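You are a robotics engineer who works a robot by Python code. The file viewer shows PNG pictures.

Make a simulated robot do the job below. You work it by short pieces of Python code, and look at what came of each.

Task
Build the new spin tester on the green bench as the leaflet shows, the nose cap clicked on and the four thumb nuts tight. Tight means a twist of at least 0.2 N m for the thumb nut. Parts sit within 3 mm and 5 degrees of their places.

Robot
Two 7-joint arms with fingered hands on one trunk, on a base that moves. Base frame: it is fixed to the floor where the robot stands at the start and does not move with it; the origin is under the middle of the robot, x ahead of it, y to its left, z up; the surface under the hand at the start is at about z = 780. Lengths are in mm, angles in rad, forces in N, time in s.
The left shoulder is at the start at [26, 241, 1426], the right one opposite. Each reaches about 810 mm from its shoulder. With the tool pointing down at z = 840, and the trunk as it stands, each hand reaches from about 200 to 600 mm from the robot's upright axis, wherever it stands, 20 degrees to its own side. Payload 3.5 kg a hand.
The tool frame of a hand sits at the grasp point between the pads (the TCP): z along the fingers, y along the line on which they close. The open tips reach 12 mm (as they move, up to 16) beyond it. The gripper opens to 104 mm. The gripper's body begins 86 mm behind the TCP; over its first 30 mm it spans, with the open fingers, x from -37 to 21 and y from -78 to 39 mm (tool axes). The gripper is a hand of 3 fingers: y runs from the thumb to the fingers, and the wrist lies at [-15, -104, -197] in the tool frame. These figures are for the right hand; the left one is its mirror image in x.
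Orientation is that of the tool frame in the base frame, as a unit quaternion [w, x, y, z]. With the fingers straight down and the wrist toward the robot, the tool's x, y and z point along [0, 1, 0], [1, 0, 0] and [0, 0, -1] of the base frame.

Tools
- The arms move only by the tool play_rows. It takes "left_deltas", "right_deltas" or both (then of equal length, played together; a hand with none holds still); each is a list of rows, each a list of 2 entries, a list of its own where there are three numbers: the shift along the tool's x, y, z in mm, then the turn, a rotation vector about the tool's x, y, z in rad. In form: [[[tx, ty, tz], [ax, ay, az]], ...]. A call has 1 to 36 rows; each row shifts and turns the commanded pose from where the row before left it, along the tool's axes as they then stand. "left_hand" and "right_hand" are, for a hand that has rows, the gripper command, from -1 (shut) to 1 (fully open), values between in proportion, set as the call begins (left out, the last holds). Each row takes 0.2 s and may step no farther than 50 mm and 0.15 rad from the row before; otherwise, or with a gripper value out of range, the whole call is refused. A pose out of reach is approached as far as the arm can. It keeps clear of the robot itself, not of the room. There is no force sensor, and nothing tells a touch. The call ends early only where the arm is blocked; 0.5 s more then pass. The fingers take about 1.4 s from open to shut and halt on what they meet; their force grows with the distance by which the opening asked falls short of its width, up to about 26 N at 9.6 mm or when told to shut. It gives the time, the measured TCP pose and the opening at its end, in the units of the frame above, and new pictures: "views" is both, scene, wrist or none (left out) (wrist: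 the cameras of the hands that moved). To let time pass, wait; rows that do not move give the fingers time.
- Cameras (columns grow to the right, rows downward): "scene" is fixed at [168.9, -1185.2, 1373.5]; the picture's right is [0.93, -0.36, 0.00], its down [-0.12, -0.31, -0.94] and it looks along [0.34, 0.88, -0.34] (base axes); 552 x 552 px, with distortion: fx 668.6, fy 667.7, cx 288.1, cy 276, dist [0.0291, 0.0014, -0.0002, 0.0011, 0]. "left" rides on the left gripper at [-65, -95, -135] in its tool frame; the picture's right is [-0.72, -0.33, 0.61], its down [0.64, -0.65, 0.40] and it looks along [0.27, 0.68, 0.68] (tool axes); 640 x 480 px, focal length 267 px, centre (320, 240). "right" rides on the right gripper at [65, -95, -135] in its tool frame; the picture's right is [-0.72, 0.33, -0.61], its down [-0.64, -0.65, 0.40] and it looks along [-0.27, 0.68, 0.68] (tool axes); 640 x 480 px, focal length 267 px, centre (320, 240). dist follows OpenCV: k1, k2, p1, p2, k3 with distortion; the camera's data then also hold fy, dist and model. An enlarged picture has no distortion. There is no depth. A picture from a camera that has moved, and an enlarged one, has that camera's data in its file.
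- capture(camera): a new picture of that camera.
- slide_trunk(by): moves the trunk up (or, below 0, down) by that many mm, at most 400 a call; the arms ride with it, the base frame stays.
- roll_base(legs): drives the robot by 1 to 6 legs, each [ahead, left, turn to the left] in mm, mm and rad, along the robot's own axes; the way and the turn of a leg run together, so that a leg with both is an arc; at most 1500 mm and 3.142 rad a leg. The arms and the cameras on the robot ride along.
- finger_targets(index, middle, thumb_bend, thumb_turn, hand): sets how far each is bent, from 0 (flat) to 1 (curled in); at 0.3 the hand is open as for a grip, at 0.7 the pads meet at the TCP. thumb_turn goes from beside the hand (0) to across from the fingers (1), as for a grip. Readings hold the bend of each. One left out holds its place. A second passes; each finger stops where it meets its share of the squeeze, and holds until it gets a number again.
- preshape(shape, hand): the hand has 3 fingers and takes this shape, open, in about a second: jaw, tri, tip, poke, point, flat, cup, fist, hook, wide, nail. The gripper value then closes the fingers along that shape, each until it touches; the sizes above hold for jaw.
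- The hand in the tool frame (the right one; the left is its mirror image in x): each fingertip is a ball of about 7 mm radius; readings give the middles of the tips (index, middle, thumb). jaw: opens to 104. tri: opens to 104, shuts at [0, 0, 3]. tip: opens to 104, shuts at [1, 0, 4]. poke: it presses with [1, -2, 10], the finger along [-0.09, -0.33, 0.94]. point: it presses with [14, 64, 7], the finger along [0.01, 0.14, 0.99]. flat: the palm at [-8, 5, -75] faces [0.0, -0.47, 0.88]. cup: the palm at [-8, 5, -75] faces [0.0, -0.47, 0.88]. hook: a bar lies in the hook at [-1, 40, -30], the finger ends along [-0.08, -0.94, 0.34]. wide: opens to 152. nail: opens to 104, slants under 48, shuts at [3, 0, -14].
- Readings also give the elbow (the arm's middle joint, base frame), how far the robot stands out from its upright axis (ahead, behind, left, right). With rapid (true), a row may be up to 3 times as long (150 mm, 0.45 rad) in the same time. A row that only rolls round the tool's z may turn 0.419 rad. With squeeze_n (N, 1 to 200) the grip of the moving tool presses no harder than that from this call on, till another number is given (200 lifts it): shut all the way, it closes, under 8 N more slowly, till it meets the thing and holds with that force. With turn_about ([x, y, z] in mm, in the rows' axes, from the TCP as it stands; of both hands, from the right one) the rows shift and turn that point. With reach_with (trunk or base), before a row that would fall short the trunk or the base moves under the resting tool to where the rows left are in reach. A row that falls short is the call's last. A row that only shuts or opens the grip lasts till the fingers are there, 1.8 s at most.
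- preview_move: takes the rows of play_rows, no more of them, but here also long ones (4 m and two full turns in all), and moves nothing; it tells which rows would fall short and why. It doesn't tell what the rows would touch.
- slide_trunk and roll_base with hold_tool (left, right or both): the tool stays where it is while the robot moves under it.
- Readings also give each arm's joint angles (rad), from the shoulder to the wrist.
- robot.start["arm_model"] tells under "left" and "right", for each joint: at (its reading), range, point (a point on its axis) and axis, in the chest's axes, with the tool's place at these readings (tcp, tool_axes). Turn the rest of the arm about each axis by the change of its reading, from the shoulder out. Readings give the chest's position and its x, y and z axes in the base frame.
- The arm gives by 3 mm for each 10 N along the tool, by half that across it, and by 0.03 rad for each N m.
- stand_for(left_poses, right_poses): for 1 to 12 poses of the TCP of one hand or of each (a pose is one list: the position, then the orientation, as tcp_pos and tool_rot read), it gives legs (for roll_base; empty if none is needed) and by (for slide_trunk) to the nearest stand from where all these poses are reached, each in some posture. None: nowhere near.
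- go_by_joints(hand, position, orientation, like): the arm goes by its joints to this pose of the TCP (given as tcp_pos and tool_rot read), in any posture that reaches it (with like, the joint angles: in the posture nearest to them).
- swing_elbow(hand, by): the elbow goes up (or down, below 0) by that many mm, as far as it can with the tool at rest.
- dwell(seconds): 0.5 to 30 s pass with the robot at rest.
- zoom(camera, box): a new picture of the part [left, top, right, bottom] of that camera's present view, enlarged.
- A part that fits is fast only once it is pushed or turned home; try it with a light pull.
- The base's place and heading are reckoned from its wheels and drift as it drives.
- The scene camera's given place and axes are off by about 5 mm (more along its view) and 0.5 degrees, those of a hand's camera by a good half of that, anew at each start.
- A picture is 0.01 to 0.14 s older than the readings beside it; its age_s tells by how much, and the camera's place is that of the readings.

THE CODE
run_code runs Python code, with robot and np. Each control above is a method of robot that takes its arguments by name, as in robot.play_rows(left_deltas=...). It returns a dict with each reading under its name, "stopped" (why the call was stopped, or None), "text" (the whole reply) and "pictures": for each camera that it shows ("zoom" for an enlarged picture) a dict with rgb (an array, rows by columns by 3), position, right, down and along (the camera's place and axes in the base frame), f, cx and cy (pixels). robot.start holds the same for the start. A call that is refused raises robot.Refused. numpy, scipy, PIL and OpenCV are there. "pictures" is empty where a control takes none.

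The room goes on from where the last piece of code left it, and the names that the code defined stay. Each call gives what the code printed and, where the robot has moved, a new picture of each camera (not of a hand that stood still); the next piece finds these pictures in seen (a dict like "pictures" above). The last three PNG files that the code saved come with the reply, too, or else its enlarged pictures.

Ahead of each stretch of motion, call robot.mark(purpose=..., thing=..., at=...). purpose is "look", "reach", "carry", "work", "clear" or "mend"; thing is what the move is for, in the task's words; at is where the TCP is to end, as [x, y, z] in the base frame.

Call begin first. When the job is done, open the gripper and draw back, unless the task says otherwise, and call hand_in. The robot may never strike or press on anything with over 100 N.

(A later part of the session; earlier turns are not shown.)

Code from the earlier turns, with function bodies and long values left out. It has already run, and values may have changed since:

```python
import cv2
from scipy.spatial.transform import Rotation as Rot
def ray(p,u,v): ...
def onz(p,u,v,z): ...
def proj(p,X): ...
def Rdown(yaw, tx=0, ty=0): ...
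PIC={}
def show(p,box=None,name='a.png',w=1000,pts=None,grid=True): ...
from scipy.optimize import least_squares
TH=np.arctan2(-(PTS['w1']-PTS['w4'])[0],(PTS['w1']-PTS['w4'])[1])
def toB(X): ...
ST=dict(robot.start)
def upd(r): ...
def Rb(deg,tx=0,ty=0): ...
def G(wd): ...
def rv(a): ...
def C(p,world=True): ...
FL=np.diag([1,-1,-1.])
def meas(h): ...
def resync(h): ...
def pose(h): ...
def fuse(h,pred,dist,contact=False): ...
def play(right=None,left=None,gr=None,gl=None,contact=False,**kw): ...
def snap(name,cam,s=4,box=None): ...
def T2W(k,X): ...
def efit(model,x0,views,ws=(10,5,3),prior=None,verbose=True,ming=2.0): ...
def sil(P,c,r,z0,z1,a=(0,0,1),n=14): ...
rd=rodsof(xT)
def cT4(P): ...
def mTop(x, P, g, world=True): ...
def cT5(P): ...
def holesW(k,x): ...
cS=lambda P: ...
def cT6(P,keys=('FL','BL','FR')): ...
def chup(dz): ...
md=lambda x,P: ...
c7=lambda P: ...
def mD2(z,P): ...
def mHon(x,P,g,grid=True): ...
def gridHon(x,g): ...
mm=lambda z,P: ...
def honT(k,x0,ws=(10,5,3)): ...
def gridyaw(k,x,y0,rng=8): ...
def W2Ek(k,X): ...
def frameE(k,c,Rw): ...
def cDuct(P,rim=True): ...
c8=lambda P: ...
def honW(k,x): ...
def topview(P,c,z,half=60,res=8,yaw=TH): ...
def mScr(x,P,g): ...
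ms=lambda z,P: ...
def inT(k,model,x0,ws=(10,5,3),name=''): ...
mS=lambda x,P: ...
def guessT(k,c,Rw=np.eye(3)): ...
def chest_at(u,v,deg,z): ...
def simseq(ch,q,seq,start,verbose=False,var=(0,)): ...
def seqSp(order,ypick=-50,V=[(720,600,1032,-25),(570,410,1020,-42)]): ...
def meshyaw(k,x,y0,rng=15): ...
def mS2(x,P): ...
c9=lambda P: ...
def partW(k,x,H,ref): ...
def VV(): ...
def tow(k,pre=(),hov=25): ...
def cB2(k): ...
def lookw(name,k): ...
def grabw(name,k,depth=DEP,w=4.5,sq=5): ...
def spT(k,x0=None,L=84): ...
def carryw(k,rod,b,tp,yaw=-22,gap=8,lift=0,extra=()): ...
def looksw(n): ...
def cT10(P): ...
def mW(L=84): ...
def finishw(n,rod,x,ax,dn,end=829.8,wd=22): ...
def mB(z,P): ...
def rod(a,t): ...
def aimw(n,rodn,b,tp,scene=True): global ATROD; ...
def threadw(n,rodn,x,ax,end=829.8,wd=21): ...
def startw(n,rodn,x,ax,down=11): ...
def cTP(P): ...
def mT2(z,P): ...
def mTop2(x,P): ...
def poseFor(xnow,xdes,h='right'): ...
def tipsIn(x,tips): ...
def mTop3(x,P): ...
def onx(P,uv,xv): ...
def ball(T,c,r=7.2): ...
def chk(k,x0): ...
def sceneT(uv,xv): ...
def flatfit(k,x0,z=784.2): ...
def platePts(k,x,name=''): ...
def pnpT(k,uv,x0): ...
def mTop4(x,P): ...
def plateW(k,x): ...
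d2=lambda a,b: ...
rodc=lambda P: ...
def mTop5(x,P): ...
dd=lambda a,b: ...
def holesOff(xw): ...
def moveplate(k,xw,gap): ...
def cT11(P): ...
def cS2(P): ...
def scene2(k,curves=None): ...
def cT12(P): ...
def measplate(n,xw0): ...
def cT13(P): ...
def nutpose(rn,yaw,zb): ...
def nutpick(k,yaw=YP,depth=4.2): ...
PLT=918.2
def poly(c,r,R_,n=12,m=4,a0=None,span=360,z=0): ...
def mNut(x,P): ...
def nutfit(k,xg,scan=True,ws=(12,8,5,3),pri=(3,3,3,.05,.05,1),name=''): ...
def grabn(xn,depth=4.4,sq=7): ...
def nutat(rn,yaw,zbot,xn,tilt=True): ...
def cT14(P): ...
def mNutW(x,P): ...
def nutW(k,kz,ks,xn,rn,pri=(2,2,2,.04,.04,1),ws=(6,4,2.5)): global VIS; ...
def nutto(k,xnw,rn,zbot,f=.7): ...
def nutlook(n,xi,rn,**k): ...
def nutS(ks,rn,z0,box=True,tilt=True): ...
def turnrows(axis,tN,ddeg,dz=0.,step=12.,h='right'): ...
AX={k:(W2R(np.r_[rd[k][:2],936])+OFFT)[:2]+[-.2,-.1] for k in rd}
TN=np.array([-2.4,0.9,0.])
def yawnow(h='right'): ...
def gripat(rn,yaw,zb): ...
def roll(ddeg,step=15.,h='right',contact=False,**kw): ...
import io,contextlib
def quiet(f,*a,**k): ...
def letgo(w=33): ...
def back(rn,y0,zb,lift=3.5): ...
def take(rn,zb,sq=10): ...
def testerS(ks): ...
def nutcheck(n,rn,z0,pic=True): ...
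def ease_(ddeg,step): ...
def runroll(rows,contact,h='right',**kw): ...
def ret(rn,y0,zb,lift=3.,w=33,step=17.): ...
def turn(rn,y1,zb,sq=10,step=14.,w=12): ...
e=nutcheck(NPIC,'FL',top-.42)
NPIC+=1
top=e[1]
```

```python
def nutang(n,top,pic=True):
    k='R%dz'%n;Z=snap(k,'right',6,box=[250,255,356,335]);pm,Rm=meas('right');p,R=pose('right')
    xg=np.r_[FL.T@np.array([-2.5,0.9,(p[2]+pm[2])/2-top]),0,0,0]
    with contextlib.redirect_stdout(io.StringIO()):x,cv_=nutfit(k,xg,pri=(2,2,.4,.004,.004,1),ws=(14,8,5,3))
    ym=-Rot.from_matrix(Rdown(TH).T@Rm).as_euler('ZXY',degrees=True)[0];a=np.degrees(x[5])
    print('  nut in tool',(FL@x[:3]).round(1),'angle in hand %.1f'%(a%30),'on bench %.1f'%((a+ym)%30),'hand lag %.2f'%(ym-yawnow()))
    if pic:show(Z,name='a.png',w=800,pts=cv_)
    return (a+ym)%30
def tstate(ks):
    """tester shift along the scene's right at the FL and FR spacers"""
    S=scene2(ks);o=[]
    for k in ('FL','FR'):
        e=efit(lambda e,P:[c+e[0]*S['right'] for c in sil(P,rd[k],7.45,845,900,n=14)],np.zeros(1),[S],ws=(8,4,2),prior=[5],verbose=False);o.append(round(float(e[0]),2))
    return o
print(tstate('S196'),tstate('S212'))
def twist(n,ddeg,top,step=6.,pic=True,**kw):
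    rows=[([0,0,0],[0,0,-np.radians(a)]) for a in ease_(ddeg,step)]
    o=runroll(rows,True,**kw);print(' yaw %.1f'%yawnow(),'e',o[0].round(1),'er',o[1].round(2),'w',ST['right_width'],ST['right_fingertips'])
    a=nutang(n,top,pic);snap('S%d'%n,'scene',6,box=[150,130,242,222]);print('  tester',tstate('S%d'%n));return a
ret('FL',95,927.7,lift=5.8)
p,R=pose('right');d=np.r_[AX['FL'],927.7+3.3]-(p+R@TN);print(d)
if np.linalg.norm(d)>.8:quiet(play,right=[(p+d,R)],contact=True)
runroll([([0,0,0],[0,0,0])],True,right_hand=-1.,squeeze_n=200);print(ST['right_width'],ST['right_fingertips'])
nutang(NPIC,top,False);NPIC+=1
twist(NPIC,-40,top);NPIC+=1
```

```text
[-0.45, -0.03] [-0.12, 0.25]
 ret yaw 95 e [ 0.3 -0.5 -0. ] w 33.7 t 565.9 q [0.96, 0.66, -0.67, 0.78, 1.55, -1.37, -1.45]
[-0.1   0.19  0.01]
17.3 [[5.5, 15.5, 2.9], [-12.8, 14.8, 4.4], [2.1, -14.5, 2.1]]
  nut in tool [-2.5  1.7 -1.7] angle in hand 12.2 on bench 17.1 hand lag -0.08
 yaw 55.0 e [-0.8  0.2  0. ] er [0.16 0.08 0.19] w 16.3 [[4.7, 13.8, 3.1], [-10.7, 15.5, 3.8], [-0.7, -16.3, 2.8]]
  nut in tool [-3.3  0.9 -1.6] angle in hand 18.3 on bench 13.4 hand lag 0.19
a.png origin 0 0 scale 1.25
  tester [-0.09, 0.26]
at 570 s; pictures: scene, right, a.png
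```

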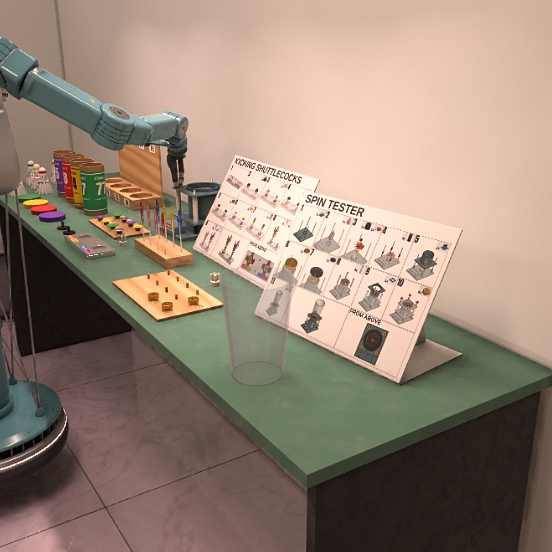

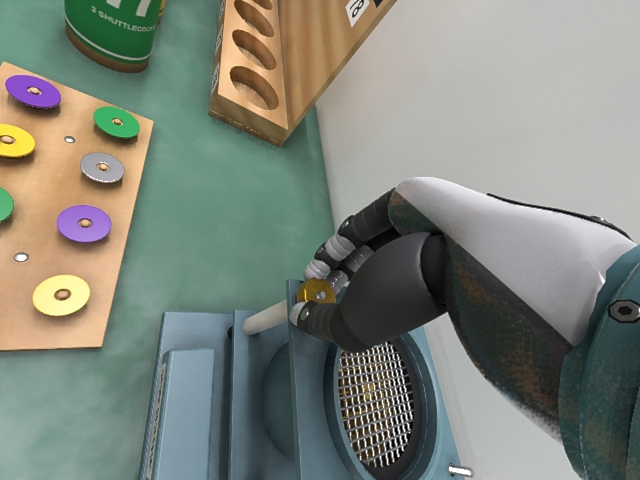

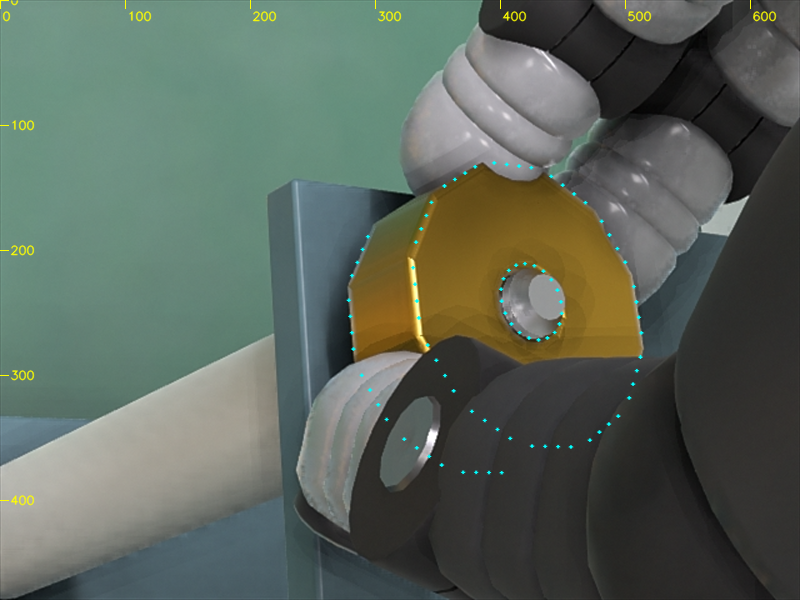

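```python
a_prev=13.4
for i in range(3):
    a=twist(NPIC,-14,top,step=8,pic=True);NPIC+=1
    d=(a_prev-a+8)%30-8;print('  nut turned %.1f'%d);a_prev=a
    if d<6:break
```

```text
yaw 41.0 e [-0.9  0.5 -1.2] er [-0.12 -0.16  0.06] w 16.3 [[4.7, 13.8, 3.1], [-10.7, 15.5, 3.8], [-0.7, -16.3, 2.8]]
  nut in tool [-3.1  0.8 -1.8] angle in hand 18.6 on bench 29.7 hand lag 0.06
a.png origin 0 0 scale 1.25
  tester [-0.11, 0.26]
  nut turned 13.7
 yaw 27.0 e [-0.1  1.  -0.6] er [ 0.1  -0.06  0.21] w 16.2 [[4.7, 13.8, 3.1], [-10.7, 15.5, 3.8], [-0.7, -16.3, 2.8]]
  nut in tool [-3.5  1.2 -1. ] angle in hand 18.8 on bench 16.0 hand lag 0.21
a.png origin 0 0 scale 1.25
  tester [-0.14, 0.27]
  nut turned 13.7
 yaw 13.0 e [-0.1  0.9 -1.5] er [-0.04 -0.34  0.04] w 16.1 [[4.7, 13.8, 3.1], [-10.7, 15.5, 3.8], [-0.7, -16.3, 2.8]]
  nut in tool [-3.1  0.4 -2. ] angle in hand 19.2 on bench 2.3 hand lag 0.04
a.png origin 0 0 scale 1.25
  tester [-0.1, 0.26]
  nut turned 13.7
at 572 s; pictures: scene, right, a.png
```

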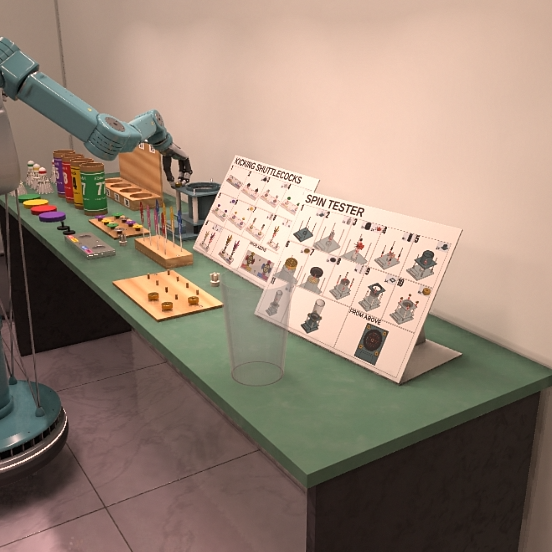

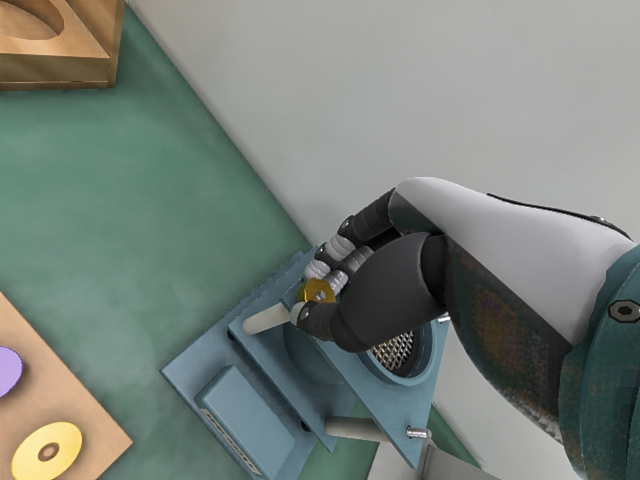

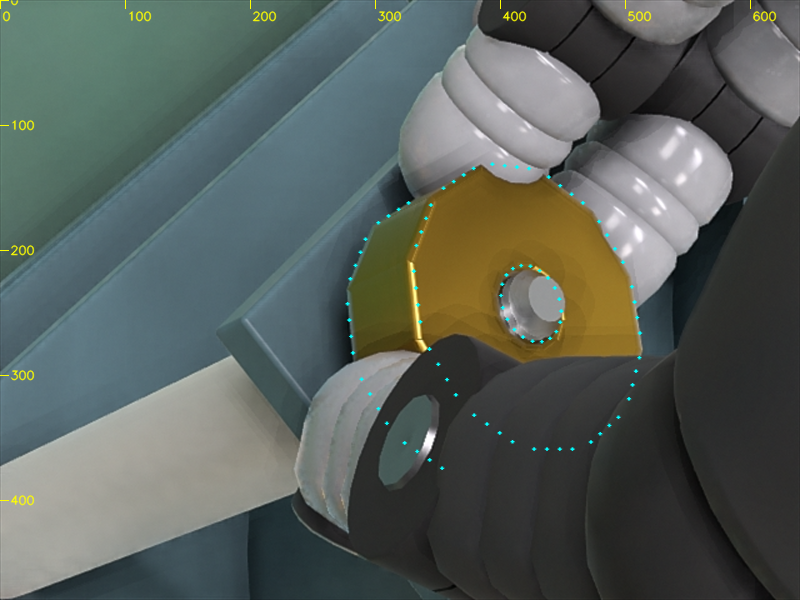

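```python
def hardgrip(rn,y0,zb=927.7,lift=2.):
    ret(rn,y0,zb,lift=lift)
    p,R=pose('right');d=np.r_[AX[rn],zb+3.3]-(p+R@TN)
    if np.linalg.norm(d)>.8:quiet(play,right=[(p+d,R)],contact=True)
    runroll([([0,0,0],[0,0,0])],True,right_hand=-1.,squeeze_n=200);print(ST['right_width'],ST['right_fingertips'])
hardgrip('FL',95)
a_prev=nutang(NPIC,932.2,False);NPIC+=1
for i in range(4):
    a=twist(NPIC,-20,932.2,step=9,pic=True);NPIC+=1
    d=(a_prev-a+5)%30-5;print('  nut turned %.1f'%d);a_prev=a
    if d<(6 if i==0 else 14):break
```

```text
ret yaw 95 e [ 1.1 -0.7  0.1] w 32.7 t 575.4 q [0.98, 0.66, -0.7, 0.76, 1.58, -1.37, -1.46]
18.3 [[5.5, 15.5, 4.8], [-11.1, 15.9, 4.1], [0.8, -15.7, 3.8]]
  nut in tool [-1.5  0.  -1.4] angle in hand 27.5 on bench 2.6 hand lag 0.01
 yaw 75.1 e [-0.7 -0.4 -0.2] er [ 0.1  -0.12 -0.19] w 15.4 [[6.0, 15.3, 3.8], [-12.6, 15.2, 3.6], [-0.8, -15.9, 3.1]]
  nut in tool [-1.9  0.3 -1.9] angle in hand 2.7 on bench 17.6 hand lag -0.19
a.png origin 0 0 scale 1.25
  tester [-0.15, 0.24]
  nut turned 15.0
 yaw 55.1 e [ 0.2 -0.6 -1.2] er [ 0.01 -0.21 -0.13] w 14.0 [[6.4, 13.4, 2.6], [-12.0, 14.9, 4.6], [-0.3, -15.7, 2.9]]
  nut in tool [-1.7  0.8 -1.7] angle in hand 0.7 on bench 25.6 hand lag -0.13
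a.png origin 0 0 scale 1.25
  tester [-0.14, 0.23]
  nut turned 22.0
 yaw 35.1 e [-0.3 -0.6 -0.1] er [ 0.24 -0.11 -0.07] w 13.8 [[6.4, 13.4, 2.6], [-12.0, 14.9, 4.6], [0.6, -14.7, 2.9]]
  nut in tool [-2.   1.1 -1.1] angle in hand 2.5 on bench 7.6 hand lag -0.07
a.png origin 0 0 scale 1.25
  tester [-0.2, 0.15]
  nut turned 18.1
 yaw 15.1 e [ 0.2 -0.4 -0.7] er [-0.03 -0.26 -0.04] w 13.9 [[5.9, 14.4, 2.4], [-12.0, 14.9, 4.6], [0.7, -15.4, 3.5]]
  nut in tool [-2.1  0.7 -1.3] angle in hand 2.2 on bench 17.3 hand lag -0.04
a.png origin 0 0 scale 1.25
  tester [-0.28, 0.08]
  nut turned 20.3
at 581 s; pictures: scene, a.png
```

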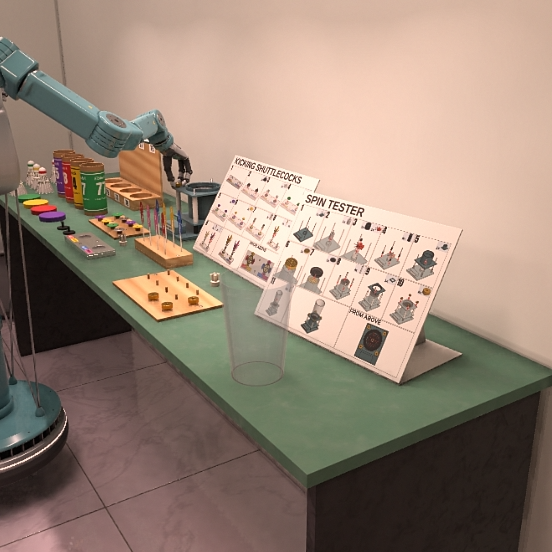

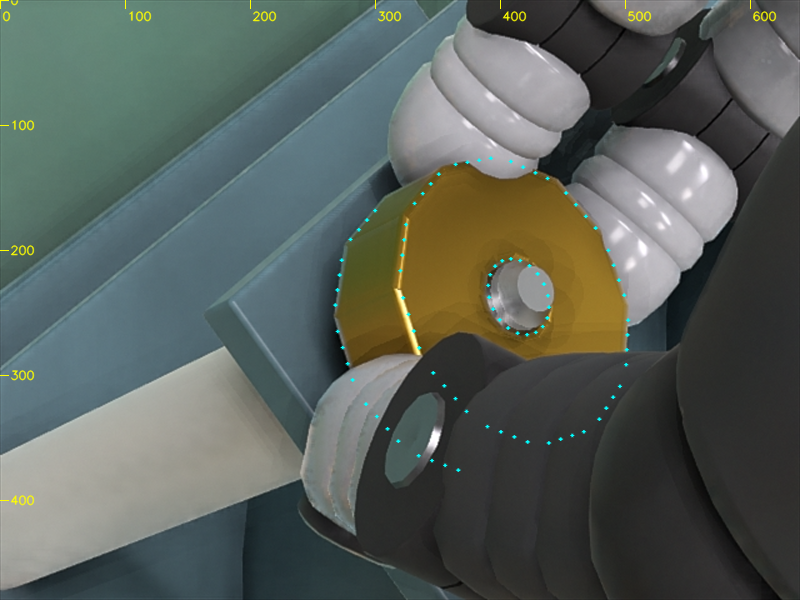

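```python
e=nutS('S%d'%(NPIC-1),'FL',932)
S=scene2('S%d'%(NPIC-1));show(S,box=[130,300,210,360],name='b.png',w=1100,grid=False)
S=scene2('S212');show(S,box=[130,300,210,360],name='a.png',w=1100,grid=False);
```

```text
S222 FL side 0.04 top 932.07 bottom above plate -0.13 roll 0.1
c.png origin 96 276 scale 6.4286
b.png origin 130 300 scale 13.75
a.png origin 130 300 scale 13.75
at 581 s; pictures: c.png, b.png, a.png
```

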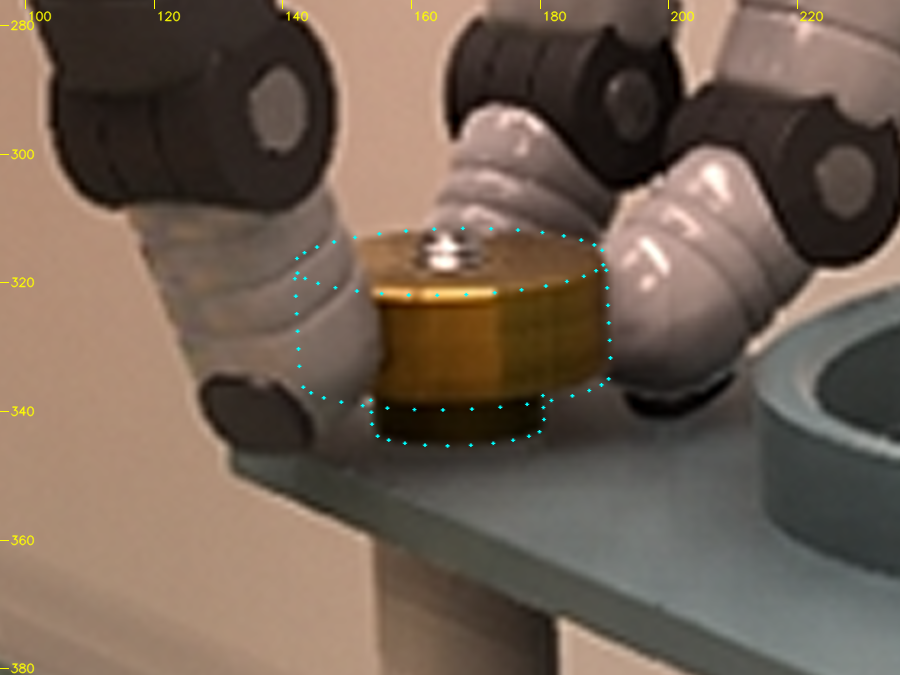

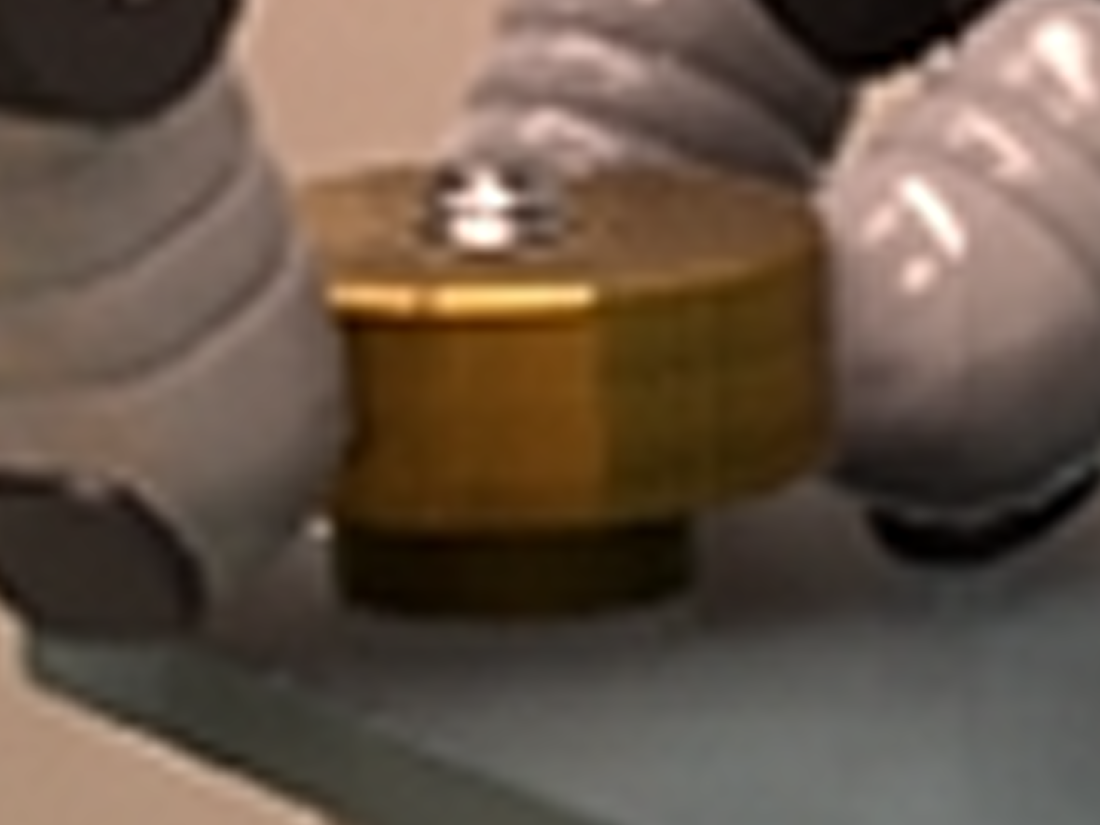

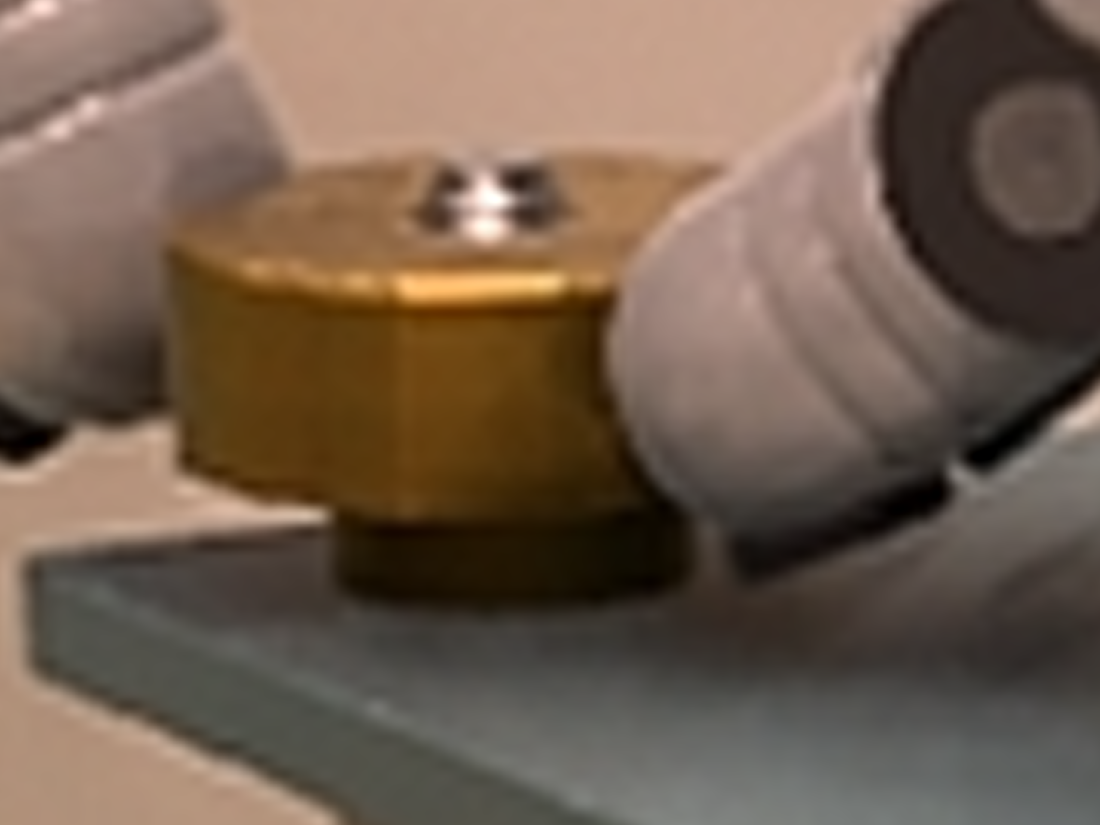

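```python
def tighten(rn,y0,y1,top=932.0,stp=20,zb=927.7,lift=2.,regrip=True):
    global NPIC
    if regrip:hardgrip(rn,y0,zb,lift)
    a_prev=nutang(NPIC,top,False);NPIC+=1;tot=0;i=0
    while yawnow()-y1>5:
        s=min(stp,yawnow()-y1)
        a=twist(NPIC,-s,top,step=9,pic=True);NPIC+=1
        d=(a_prev-a+5)%30-5;print('  nut turned %.1f of %.0f'%(d,s));a_prev=a;tot+=d
        if d<s-(12 if i==0 and regrip else 6):return tot,True
        i+=1
    return tot,False
print(tighten('FL',98,10,stp=22))
```

```text
ret yaw 98 e [ 0.5  1.1 -0.3] w 34.0 t 583.9 q [1.01, 0.65, -0.74, 0.71, 1.59, -1.39, -1.51]
17.3 [[7.6, 15.2, 3.1], [-10.8, 13.8, 4.4], [0.1, -17.6, 3.3]]
  nut in tool [-2.1  0.2 -1.5] angle in hand 11.3 on bench 19.1 hand lag -0.10
 yaw 75.9 e [-1.1 -1.  -1.3] er [ 0.01 -0.08 -0.15] w 14.9 [[6.7, 14.1, 2.0], [-11.5, 14.2, 5.0], [-0.9, -16.5, 3.3]]
  nut in tool [-2.   0.4 -2. ] angle in hand 13.6 on bench 29.3 hand lag -0.15
a.png origin 0 0 scale 1.25
  tester [-0.32, 0.08]
  nut turned 19.8 of 22
 yaw 53.9 e [-1.1 -0.4 -1. ] er [-0.08  0.05 -0.14] w 14.5 [[7.3, 13.9, 2.9], [-12.6, 14.9, 3.5], [-2.3, -15.8, 3.0]]
  nut in tool [-2.7  0.7 -1.8] angle in hand 16.5 on bench 10.3 hand lag -0.14
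a.png origin 0 0 scale 1.25
  tester [-0.42, 0.03]
  nut turned 19.0 of 22
 yaw 31.9 e [ 0.2 -0.4 -1.4] er [-0.21 -0.2   0.14] w 14.8 [[7.8, 12.7, 3.2], [-12.2, 14.3, 3.6], [-2.8, -16.0, 1.3]]
  nut in tool [-2.6  0.6 -1.9] angle in hand 18.4 on bench 20.4 hand lag 0.14
a.png origin 0 0 scale 1.25
  tester [-0.4, 0.06]
  nut turned 19.9 of 22
 yaw 10.0 e [ 2.9  4.4 -0. ] er [ 0.28 -0.41 -0.13] w 9.7 [[5.8, 9.1, 2.1], [-10.3, 12.5, 4.2], [10.6, 3.4, -3.9]]
  nut in tool [-0.2 -1.5 -5.8] angle in hand 24.5 on bench 4.4 hand lag -0.13
a.png origin 0 0 scale 1.25
  tester [-0.41, 0.08]
  nut turned 16.1 of 22
(np.float64(74.76875888286142), False)
at 590 s; pictures: scene, right, a.png
```

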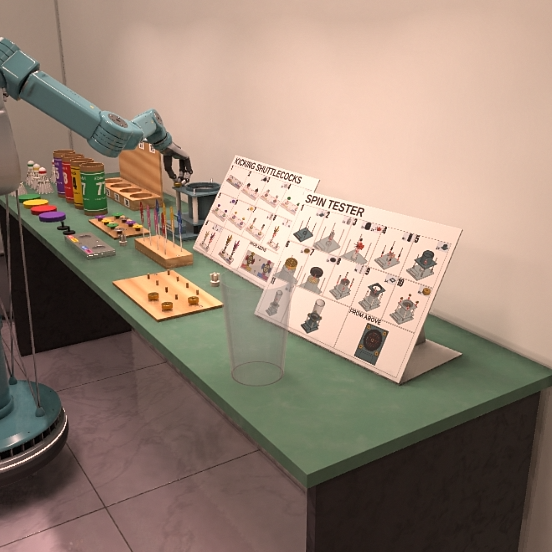

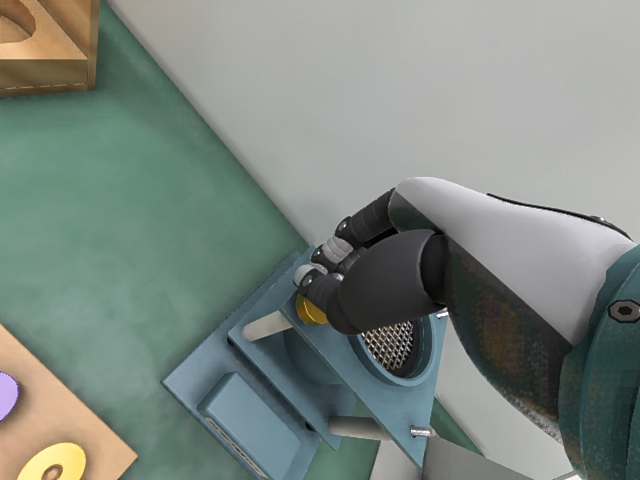

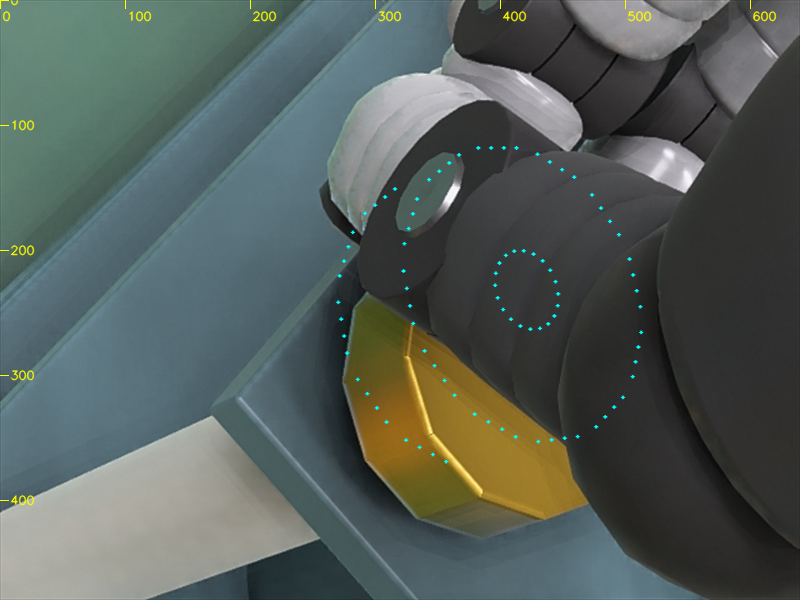

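```python
S=scene2('S%d'%(NPIC-1));show(S,box=[100,260,240,370],name='b.png',w=1000,grid=False)
robot.mark(purpose='mend',thing='thumb nut',at=[float(v) for v in pose('right')[0]])
o=runroll([([0,0,0],[0,0,0])],False,right_hand=G(35));print(o,ST['right_width'],ST['right_fingertips'])
print(nutang(NPIC,932.0));snap('S%d'%NPIC,'scene',6,box=[150,130,242,222]);nutS('S%d'%NPIC,'FL',932);print(tstate('S%d'%NPIC));NPIC+=1
```

```text
b.png origin 100 260 scale 7.1429
(array([-0.63,  0.47, -1.02]), array([-0.  , -0.02, -0.15])) 37.1 [[6.3, 25.1, 4.3], [-10.9, 24.9, 4.2], [-0.3, -26.6, 2.9]]
  nut in tool [-2.6  0.5 -1.9] angle in hand 2.2 on bench 12.1 hand lag -0.08
a.png origin 0 0 scale 1.25
12.073696870912023
S228 FL side 0.03 top 932.06 bottom above plate -0.14 roll -0.6
c.png origin 96 276 scale 6.4286
[-0.41, 0.09]
at 592 s; pictures: scene, right, b.png, a.png, c.png
```

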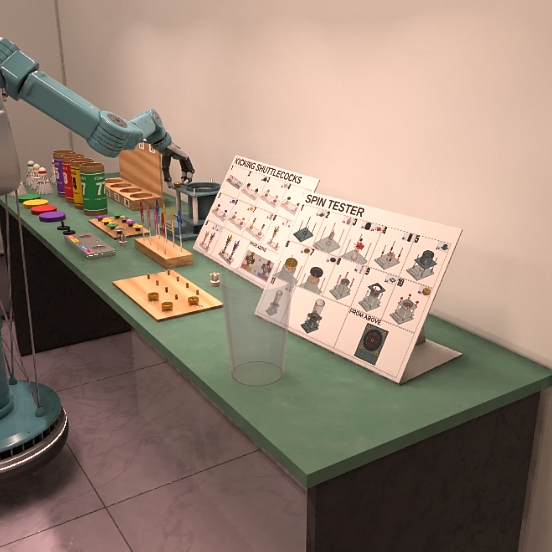

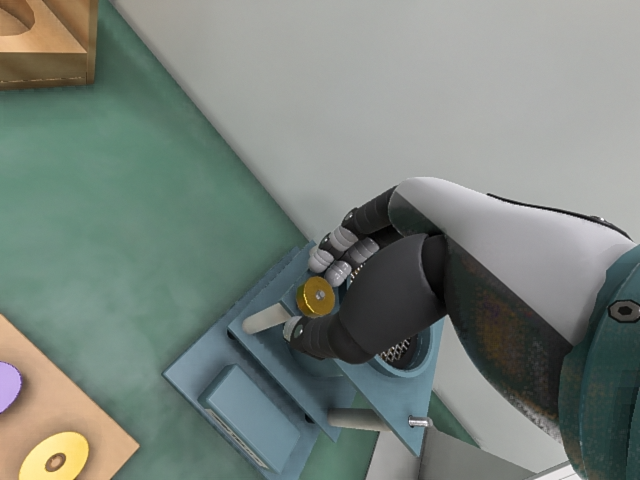

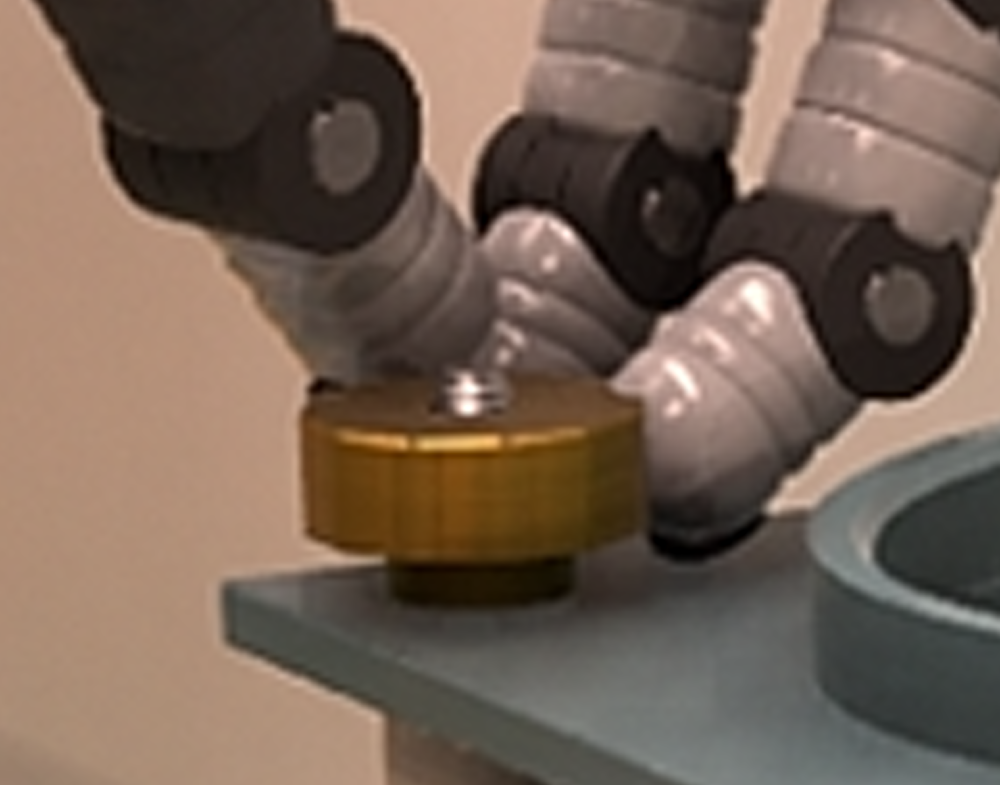

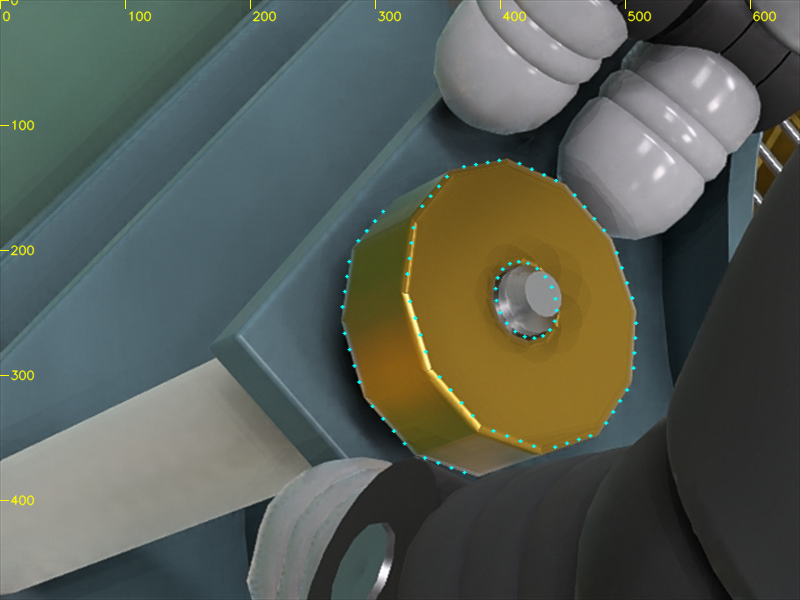

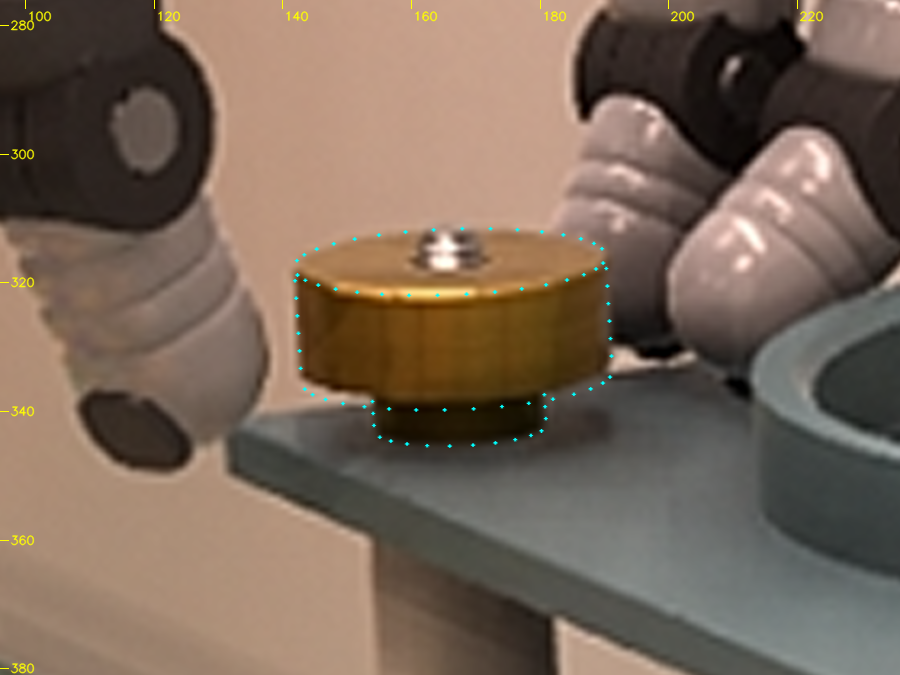

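```python
def farrot(ka,kb):
    """turn of the hand about the upright between two wrist pictures, from the still background (deg, ccw)"""
    A,B_=PIC[ka],PIC[kb];ga,gb=[cv2.cvtColor(x['rgb'],cv2.COLOR_RGB2GRAY) for x in (A,B_)]
    def prep(g):
        g=g.astype(np.float32);g=cv2.GaussianBlur(g,(0,0),1.2);m=cv2.GaussianBlur(g,(0,0),12);return np.clip(128+200*(g-m)/(m+20),0,255).astype(np.uint8)
    ga,gb=prep(ga),prep(gb);H,W=ga.shape;mask=np.full(ga.shape,255,np.uint8);s=W/640
    cv2.fillPoly(mask,[np.int32(np.array([[275,345],[300,235],[385,170],[470,170],[640,225],[640,480],[555,480],[440,345],[360,380]])*s)],0)
    for x in range(640,W,640):mask[:,x-25:x+25]=0
    for y in range(480,H,480):mask[y-25:y+25]=0
    pts=cv2.goodFeaturesToTrack(ga,300,.05,18,mask=mask,blockSize=9)
    q,st,er=cv2.calcOpticalFlowPyrLK(ga,gb,pts,None,winSize=(25,25),maxLevel=3);ok=(st[:,0]==1)&(er[:,0]<12);a,b=pts[ok,0]+.5,q[ok,0]+.5
    P=C(ka);X=[];Bq=[]
    for u,v in zip(a,b):
        x=onz(P,u[0],u[1],PLT);xb=toB(x)
        if not(abs(xb[0]-840)<76 and abs(xb[1]-679)<76):
            x=onz(P,u[0],u[1],795.);xb=toB(x)
            if xb[0]>955 or (x-P['position'])@P['along']<0:
                o,d=ray(P,u[0],u[1]);uu=np.array([np.cos(TH),np.sin(TH),0]);x=o+d*(957-toB(o)[0])/(d@uu)
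        X.append(x);Bq.append(v)
    X=np.array(X);Bq=np.array(Bq);t0=T2W(ka,np.zeros(3))
    f=lambda e:(proj(P,(X-t0-e[:3])@rv(e[3:])+t0)-Bq).ravel()
    s_=least_squares(f,np.zeros(6),loss='cauchy',f_scale=.5,x_scale='jac');e=s_.x
    print('  moved',e[:3].round(2),'turned',np.degrees(e[3:]).round(3),'inl',int((np.abs(s_.fun)<.7).sum()/2),'/',len(X));return np.degrees(e[5])
def hardgrip(rn,y0,zb=927.0,lift=2.,tilt=-2.,w=12.5):
    ret(rn,y0,zb+.7,lift=lift)
    p,R=pose('right');Rn=Rb(yawnow())@rv(np.radians([tilt,0,0]));quiet(play,right=[(np.r_[AX[rn],zb+3.1]-Rn@TN,Rn)],contact=True)
    runroll([([0,0,0],[0,0,0])],True,right_hand=G(w),squeeze_n=200);print(ST['right_width'],ST['right_fingertips'])
robot.mark(purpose='work',thing='thumb nut',at=[float(v) for v in gripat('FL',50,927)[0]])
hardgrip('FL',70)
a_prev=nutang(NPIC,932.05,False);NPIC+=1
for i in range(2):
    a=twist(NPIC,-10,932.05,step=8);NPIC+=1;print('  nut turned %.1f'%((a_prev-a+5)%30-5));a_prev=a
```

```text
ret yaw 70 e [0.2 0.2 0.2] w 32.6 t 594.2 q [0.81, 0.85, -0.74, 1.18, 1.51, -1.03, -0.83]
18.0 [[5.7, 13.7, 4.2], [-11.3, 15.0, 4.4], [1.3, -18.2, 2.4]]
  nut in tool [-3.   0.2 -1.5] angle in hand 2.6 on bench 12.6 hand lag -0.01
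 yaw 60.1 e [-1.4  0.7  0.8] er [0.3  0.08 0.17] w 17.9 [[5.7, 13.7, 4.2], [-11.8, 16.5, 3.5], [-1.1, -18.2, 3.2]]
  nut in tool [-3.5 -0.3 -1.6] angle in hand 12.2 on bench 12.5 hand lag 0.16
a.png origin 0 0 scale 1.25
  tester [-0.28, 0.17]
  nut turned 0.1
 yaw 50.1 e [-1.5  1.8  0. ] er [ 0.15 -0.1   0.1 ] w 17.5 [[5.9, 11.9, 3.8], [-11.8, 16.5, 3.5], [-1.1, -16.5, 1.4]]
  nut in tool [-3.8  0.5 -2. ] angle in hand 25.4 on bench 15.6 hand lag 0.10
a.png origin 0 0 scale 1.25
  tester [-0.29, 0.18]
  nut turned -3.1
at 598 s; pictures: scene, right, a.png
```

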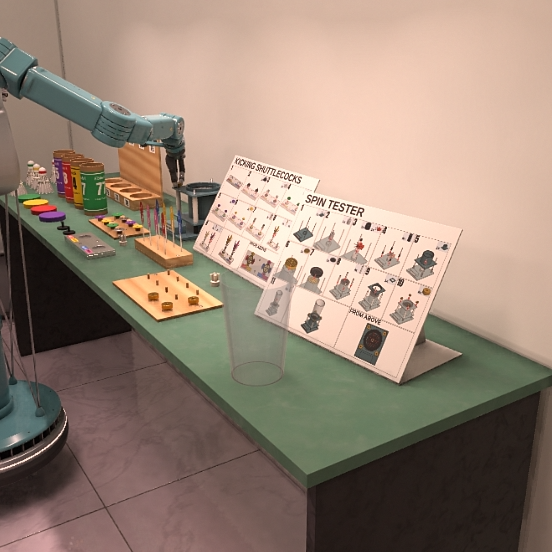

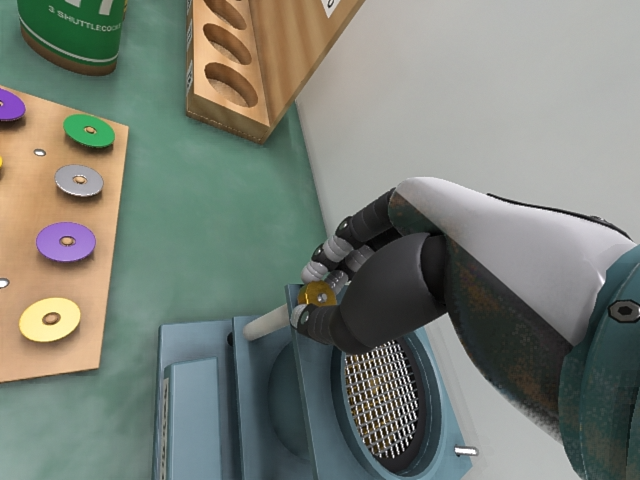

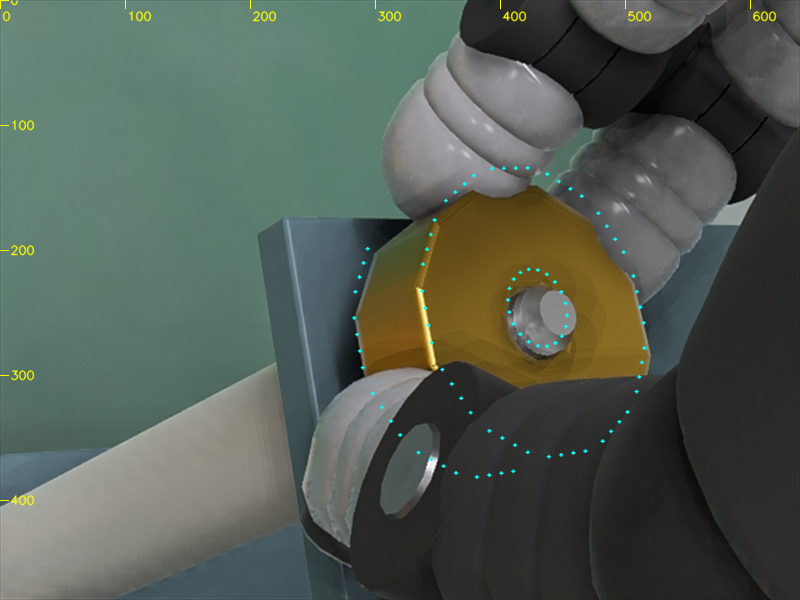

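```python
snap('L1','right');m1=meas('right')
runroll([([0,0,0],[0,0,0])],True,right_hand=G(33));snap('U1','right');m2=meas('right')
print((m2[0]-m1[0]).round(2),np.degrees(Rot.from_matrix(m2[1]@m1[1].T).as_rotvec()).round(2))
d=farrot('L1','U1');print('twist about %.2f N m'%(-d/1.719))
print(nutang(NPIC,932.05));NPIC+=1
```

```text
[ 1.62 -2.93  0.69] [ 0.08 -0.17 -0.18]
  moved [ 1.95 -2.02  0.02] turned [-0.06 -0.1  -0.27] inl 145 / 157
twist about 0.16 N m
  nut in tool [-2.1  0.8 -1.7] angle in hand 23.2 on bench 13.2 hand lag -0.07
a.png origin 0 0 scale 1.25
13.185302969894671
at 599 s; pictures: scene, right, a.png
```

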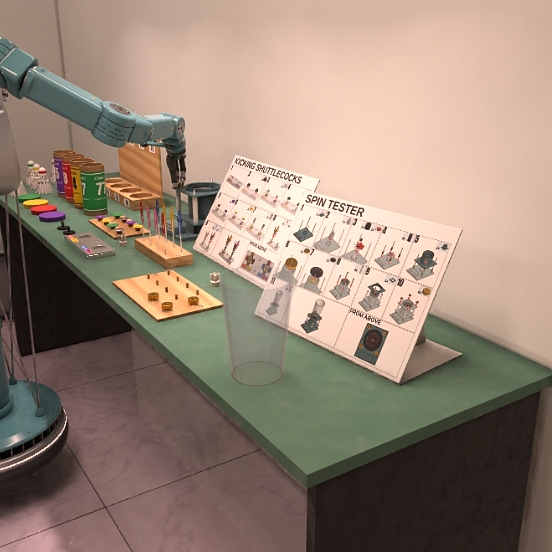

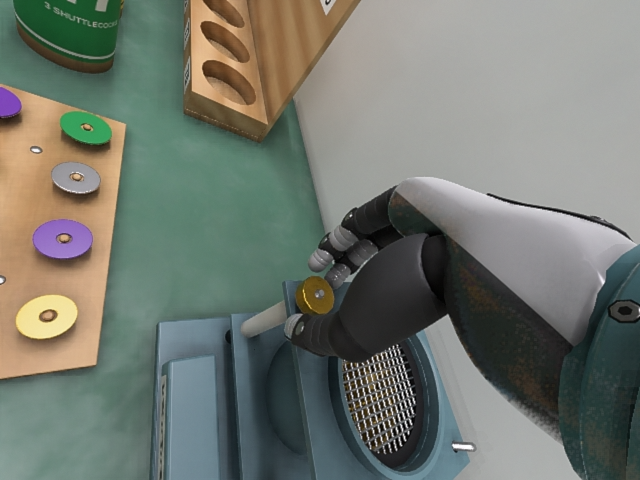

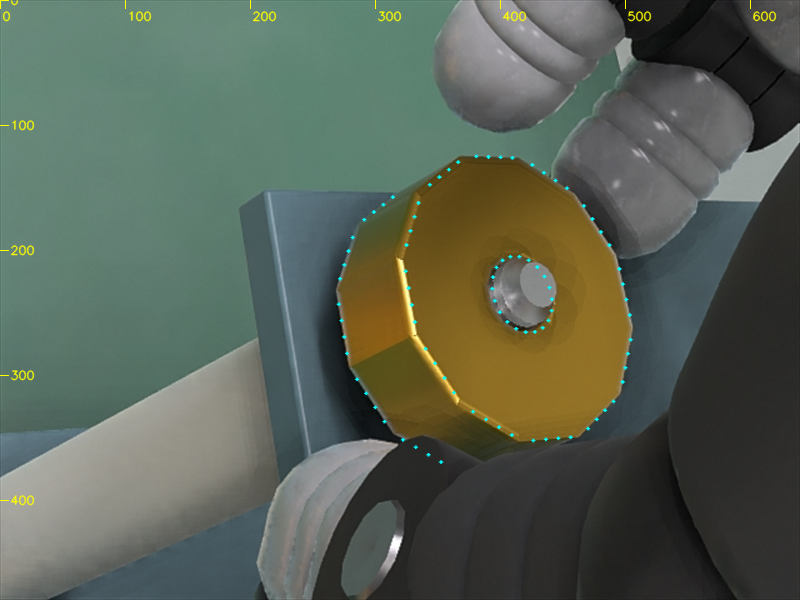

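```python
def nutang(n,top,pic=True,rn=None):
    k='R%dz'%n;Z=snap(k,'right',6,box=[250,255,356,335]);pm,Rm=meas('right');p,R=pose('right')
    rn=rn or min(AX,key=lambda a:np.linalg.norm(AX[a]-p[:2]))
    t=Rm.T@(np.r_[AX[rn],top]-(pm*.75+p*.25));xg=guessT(k,np.zeros(3))*0;xg[:3]=FL.T@t
    up=FL.T@(R.T@[0,0,1.]);xg[3:5]=[-up[1],up[0]]
    with contextlib.redirect_stdout(io.StringIO()):x,cv_=nutfit(k,xg,pri=(2,2,.4,.004,.004,1),ws=(20,12,8,5,3))
    ym=-Rot.from_matrix(Rdown(TH).T@Rm).as_euler('ZXY',degrees=True)[0];a=np.degrees(x[5])
    print('  nut in tool',(FL@x[:3]).round(1),'angle in hand %.1f'%(a%30),'on bench %.1f'%((a+ym)%30),'hand lag %.2f'%(ym-yawnow()),'give in tool',(R.T@(pm-p)).round(1))
    if pic:show(Z,name='a.png',w=800,pts=cv_)
    global NUTX;NUTX=FL@x[:3]
    return (a+ym)%30
p,R=pose('right');quiet(play,right=[(p+R@[-1.8,0,0],R)],contact=True)
TN0=TN.copy();TN=np.array([-0.5,0.8,0])
runroll([([0,0,0],[0,0,0])],True,right_hand=-1.,squeeze_n=200);print(ST['right_width'],ST['right_fingertips'])
a_prev=nutang(NPIC,932.05,False);NPIC+=1
for i in range(3):
    a=twist(NPIC,-9,932.05,step=8);NPIC+=1;print('  nut turned %.1f'%((a_prev-a+5)%30-5));a_prev=a
    pm,_=meas('right');p,R=pose('right')
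    if np.linalg.norm((pm-p)[:2])>2.6:break
```

```text
19.5 [[6.3, 14.5, 3.2], [-11.5, 16.3, 3.6], [0.8, -16.7, 2.1]]
  nut in tool [-1.1  1.  -1.8] angle in hand 22.3 on bench 12.4 hand lag 0.08 give in tool [ 1.1 -0.5 -0.3]
 yaw 41.0 e [0.2 0.8 0.7] er [ 0.02  0.05 -0.05] w 17.3 [[7.0, 13.5, 3.5], [-9.6, 16.1, 3.7], [-1.7, -16.3, 1.9]]
  nut in tool [-1.7  0.8 -1.4] angle in hand 0.8 on bench 11.8 hand lag -0.05 give in tool [ 0.3  0.8 -0.6]
a.png origin 0 0 scale 1.25
  tester [-0.12, 0.27]
  nut turned 0.6
 yaw 32.0 e [-0.6  0.9  0.5] er [ 0.01 -0.36  0.26] w 16.7 [[7.5, 14.9, 3.3], [-10.3, 16.0, 4.4], [-2.7, -15.1, 2.0]]
  nut in tool [-2.   1.  -1.4] angle in hand 9.4 on bench 11.8 hand lag 0.27 give in tool [ 1.1  0.2 -0.4]
a.png origin 0 0 scale 1.25
  tester [-0.13, 0.24]
  nut turned 0.0
 yaw 23.0 e [-1.5  1.3 -0.5] er [ 0.21 -0.17  0.66] w 16.7 [[8.0, 13.0, 2.7], [-10.3, 16.0, 4.4], [-3.9, -15.3, 1.9]]
  nut in tool [-2.3  1.3 -2. ] angle in hand 17.0 on bench 10.7 hand lag 0.66 give in tool [ 1.9 -0.4  0.5]
a.png origin 0 0 scale 1.25
  tester [-0.15, 0.19]
  nut turned 1.1
at 604 s; pictures: scene, right, a.png
```

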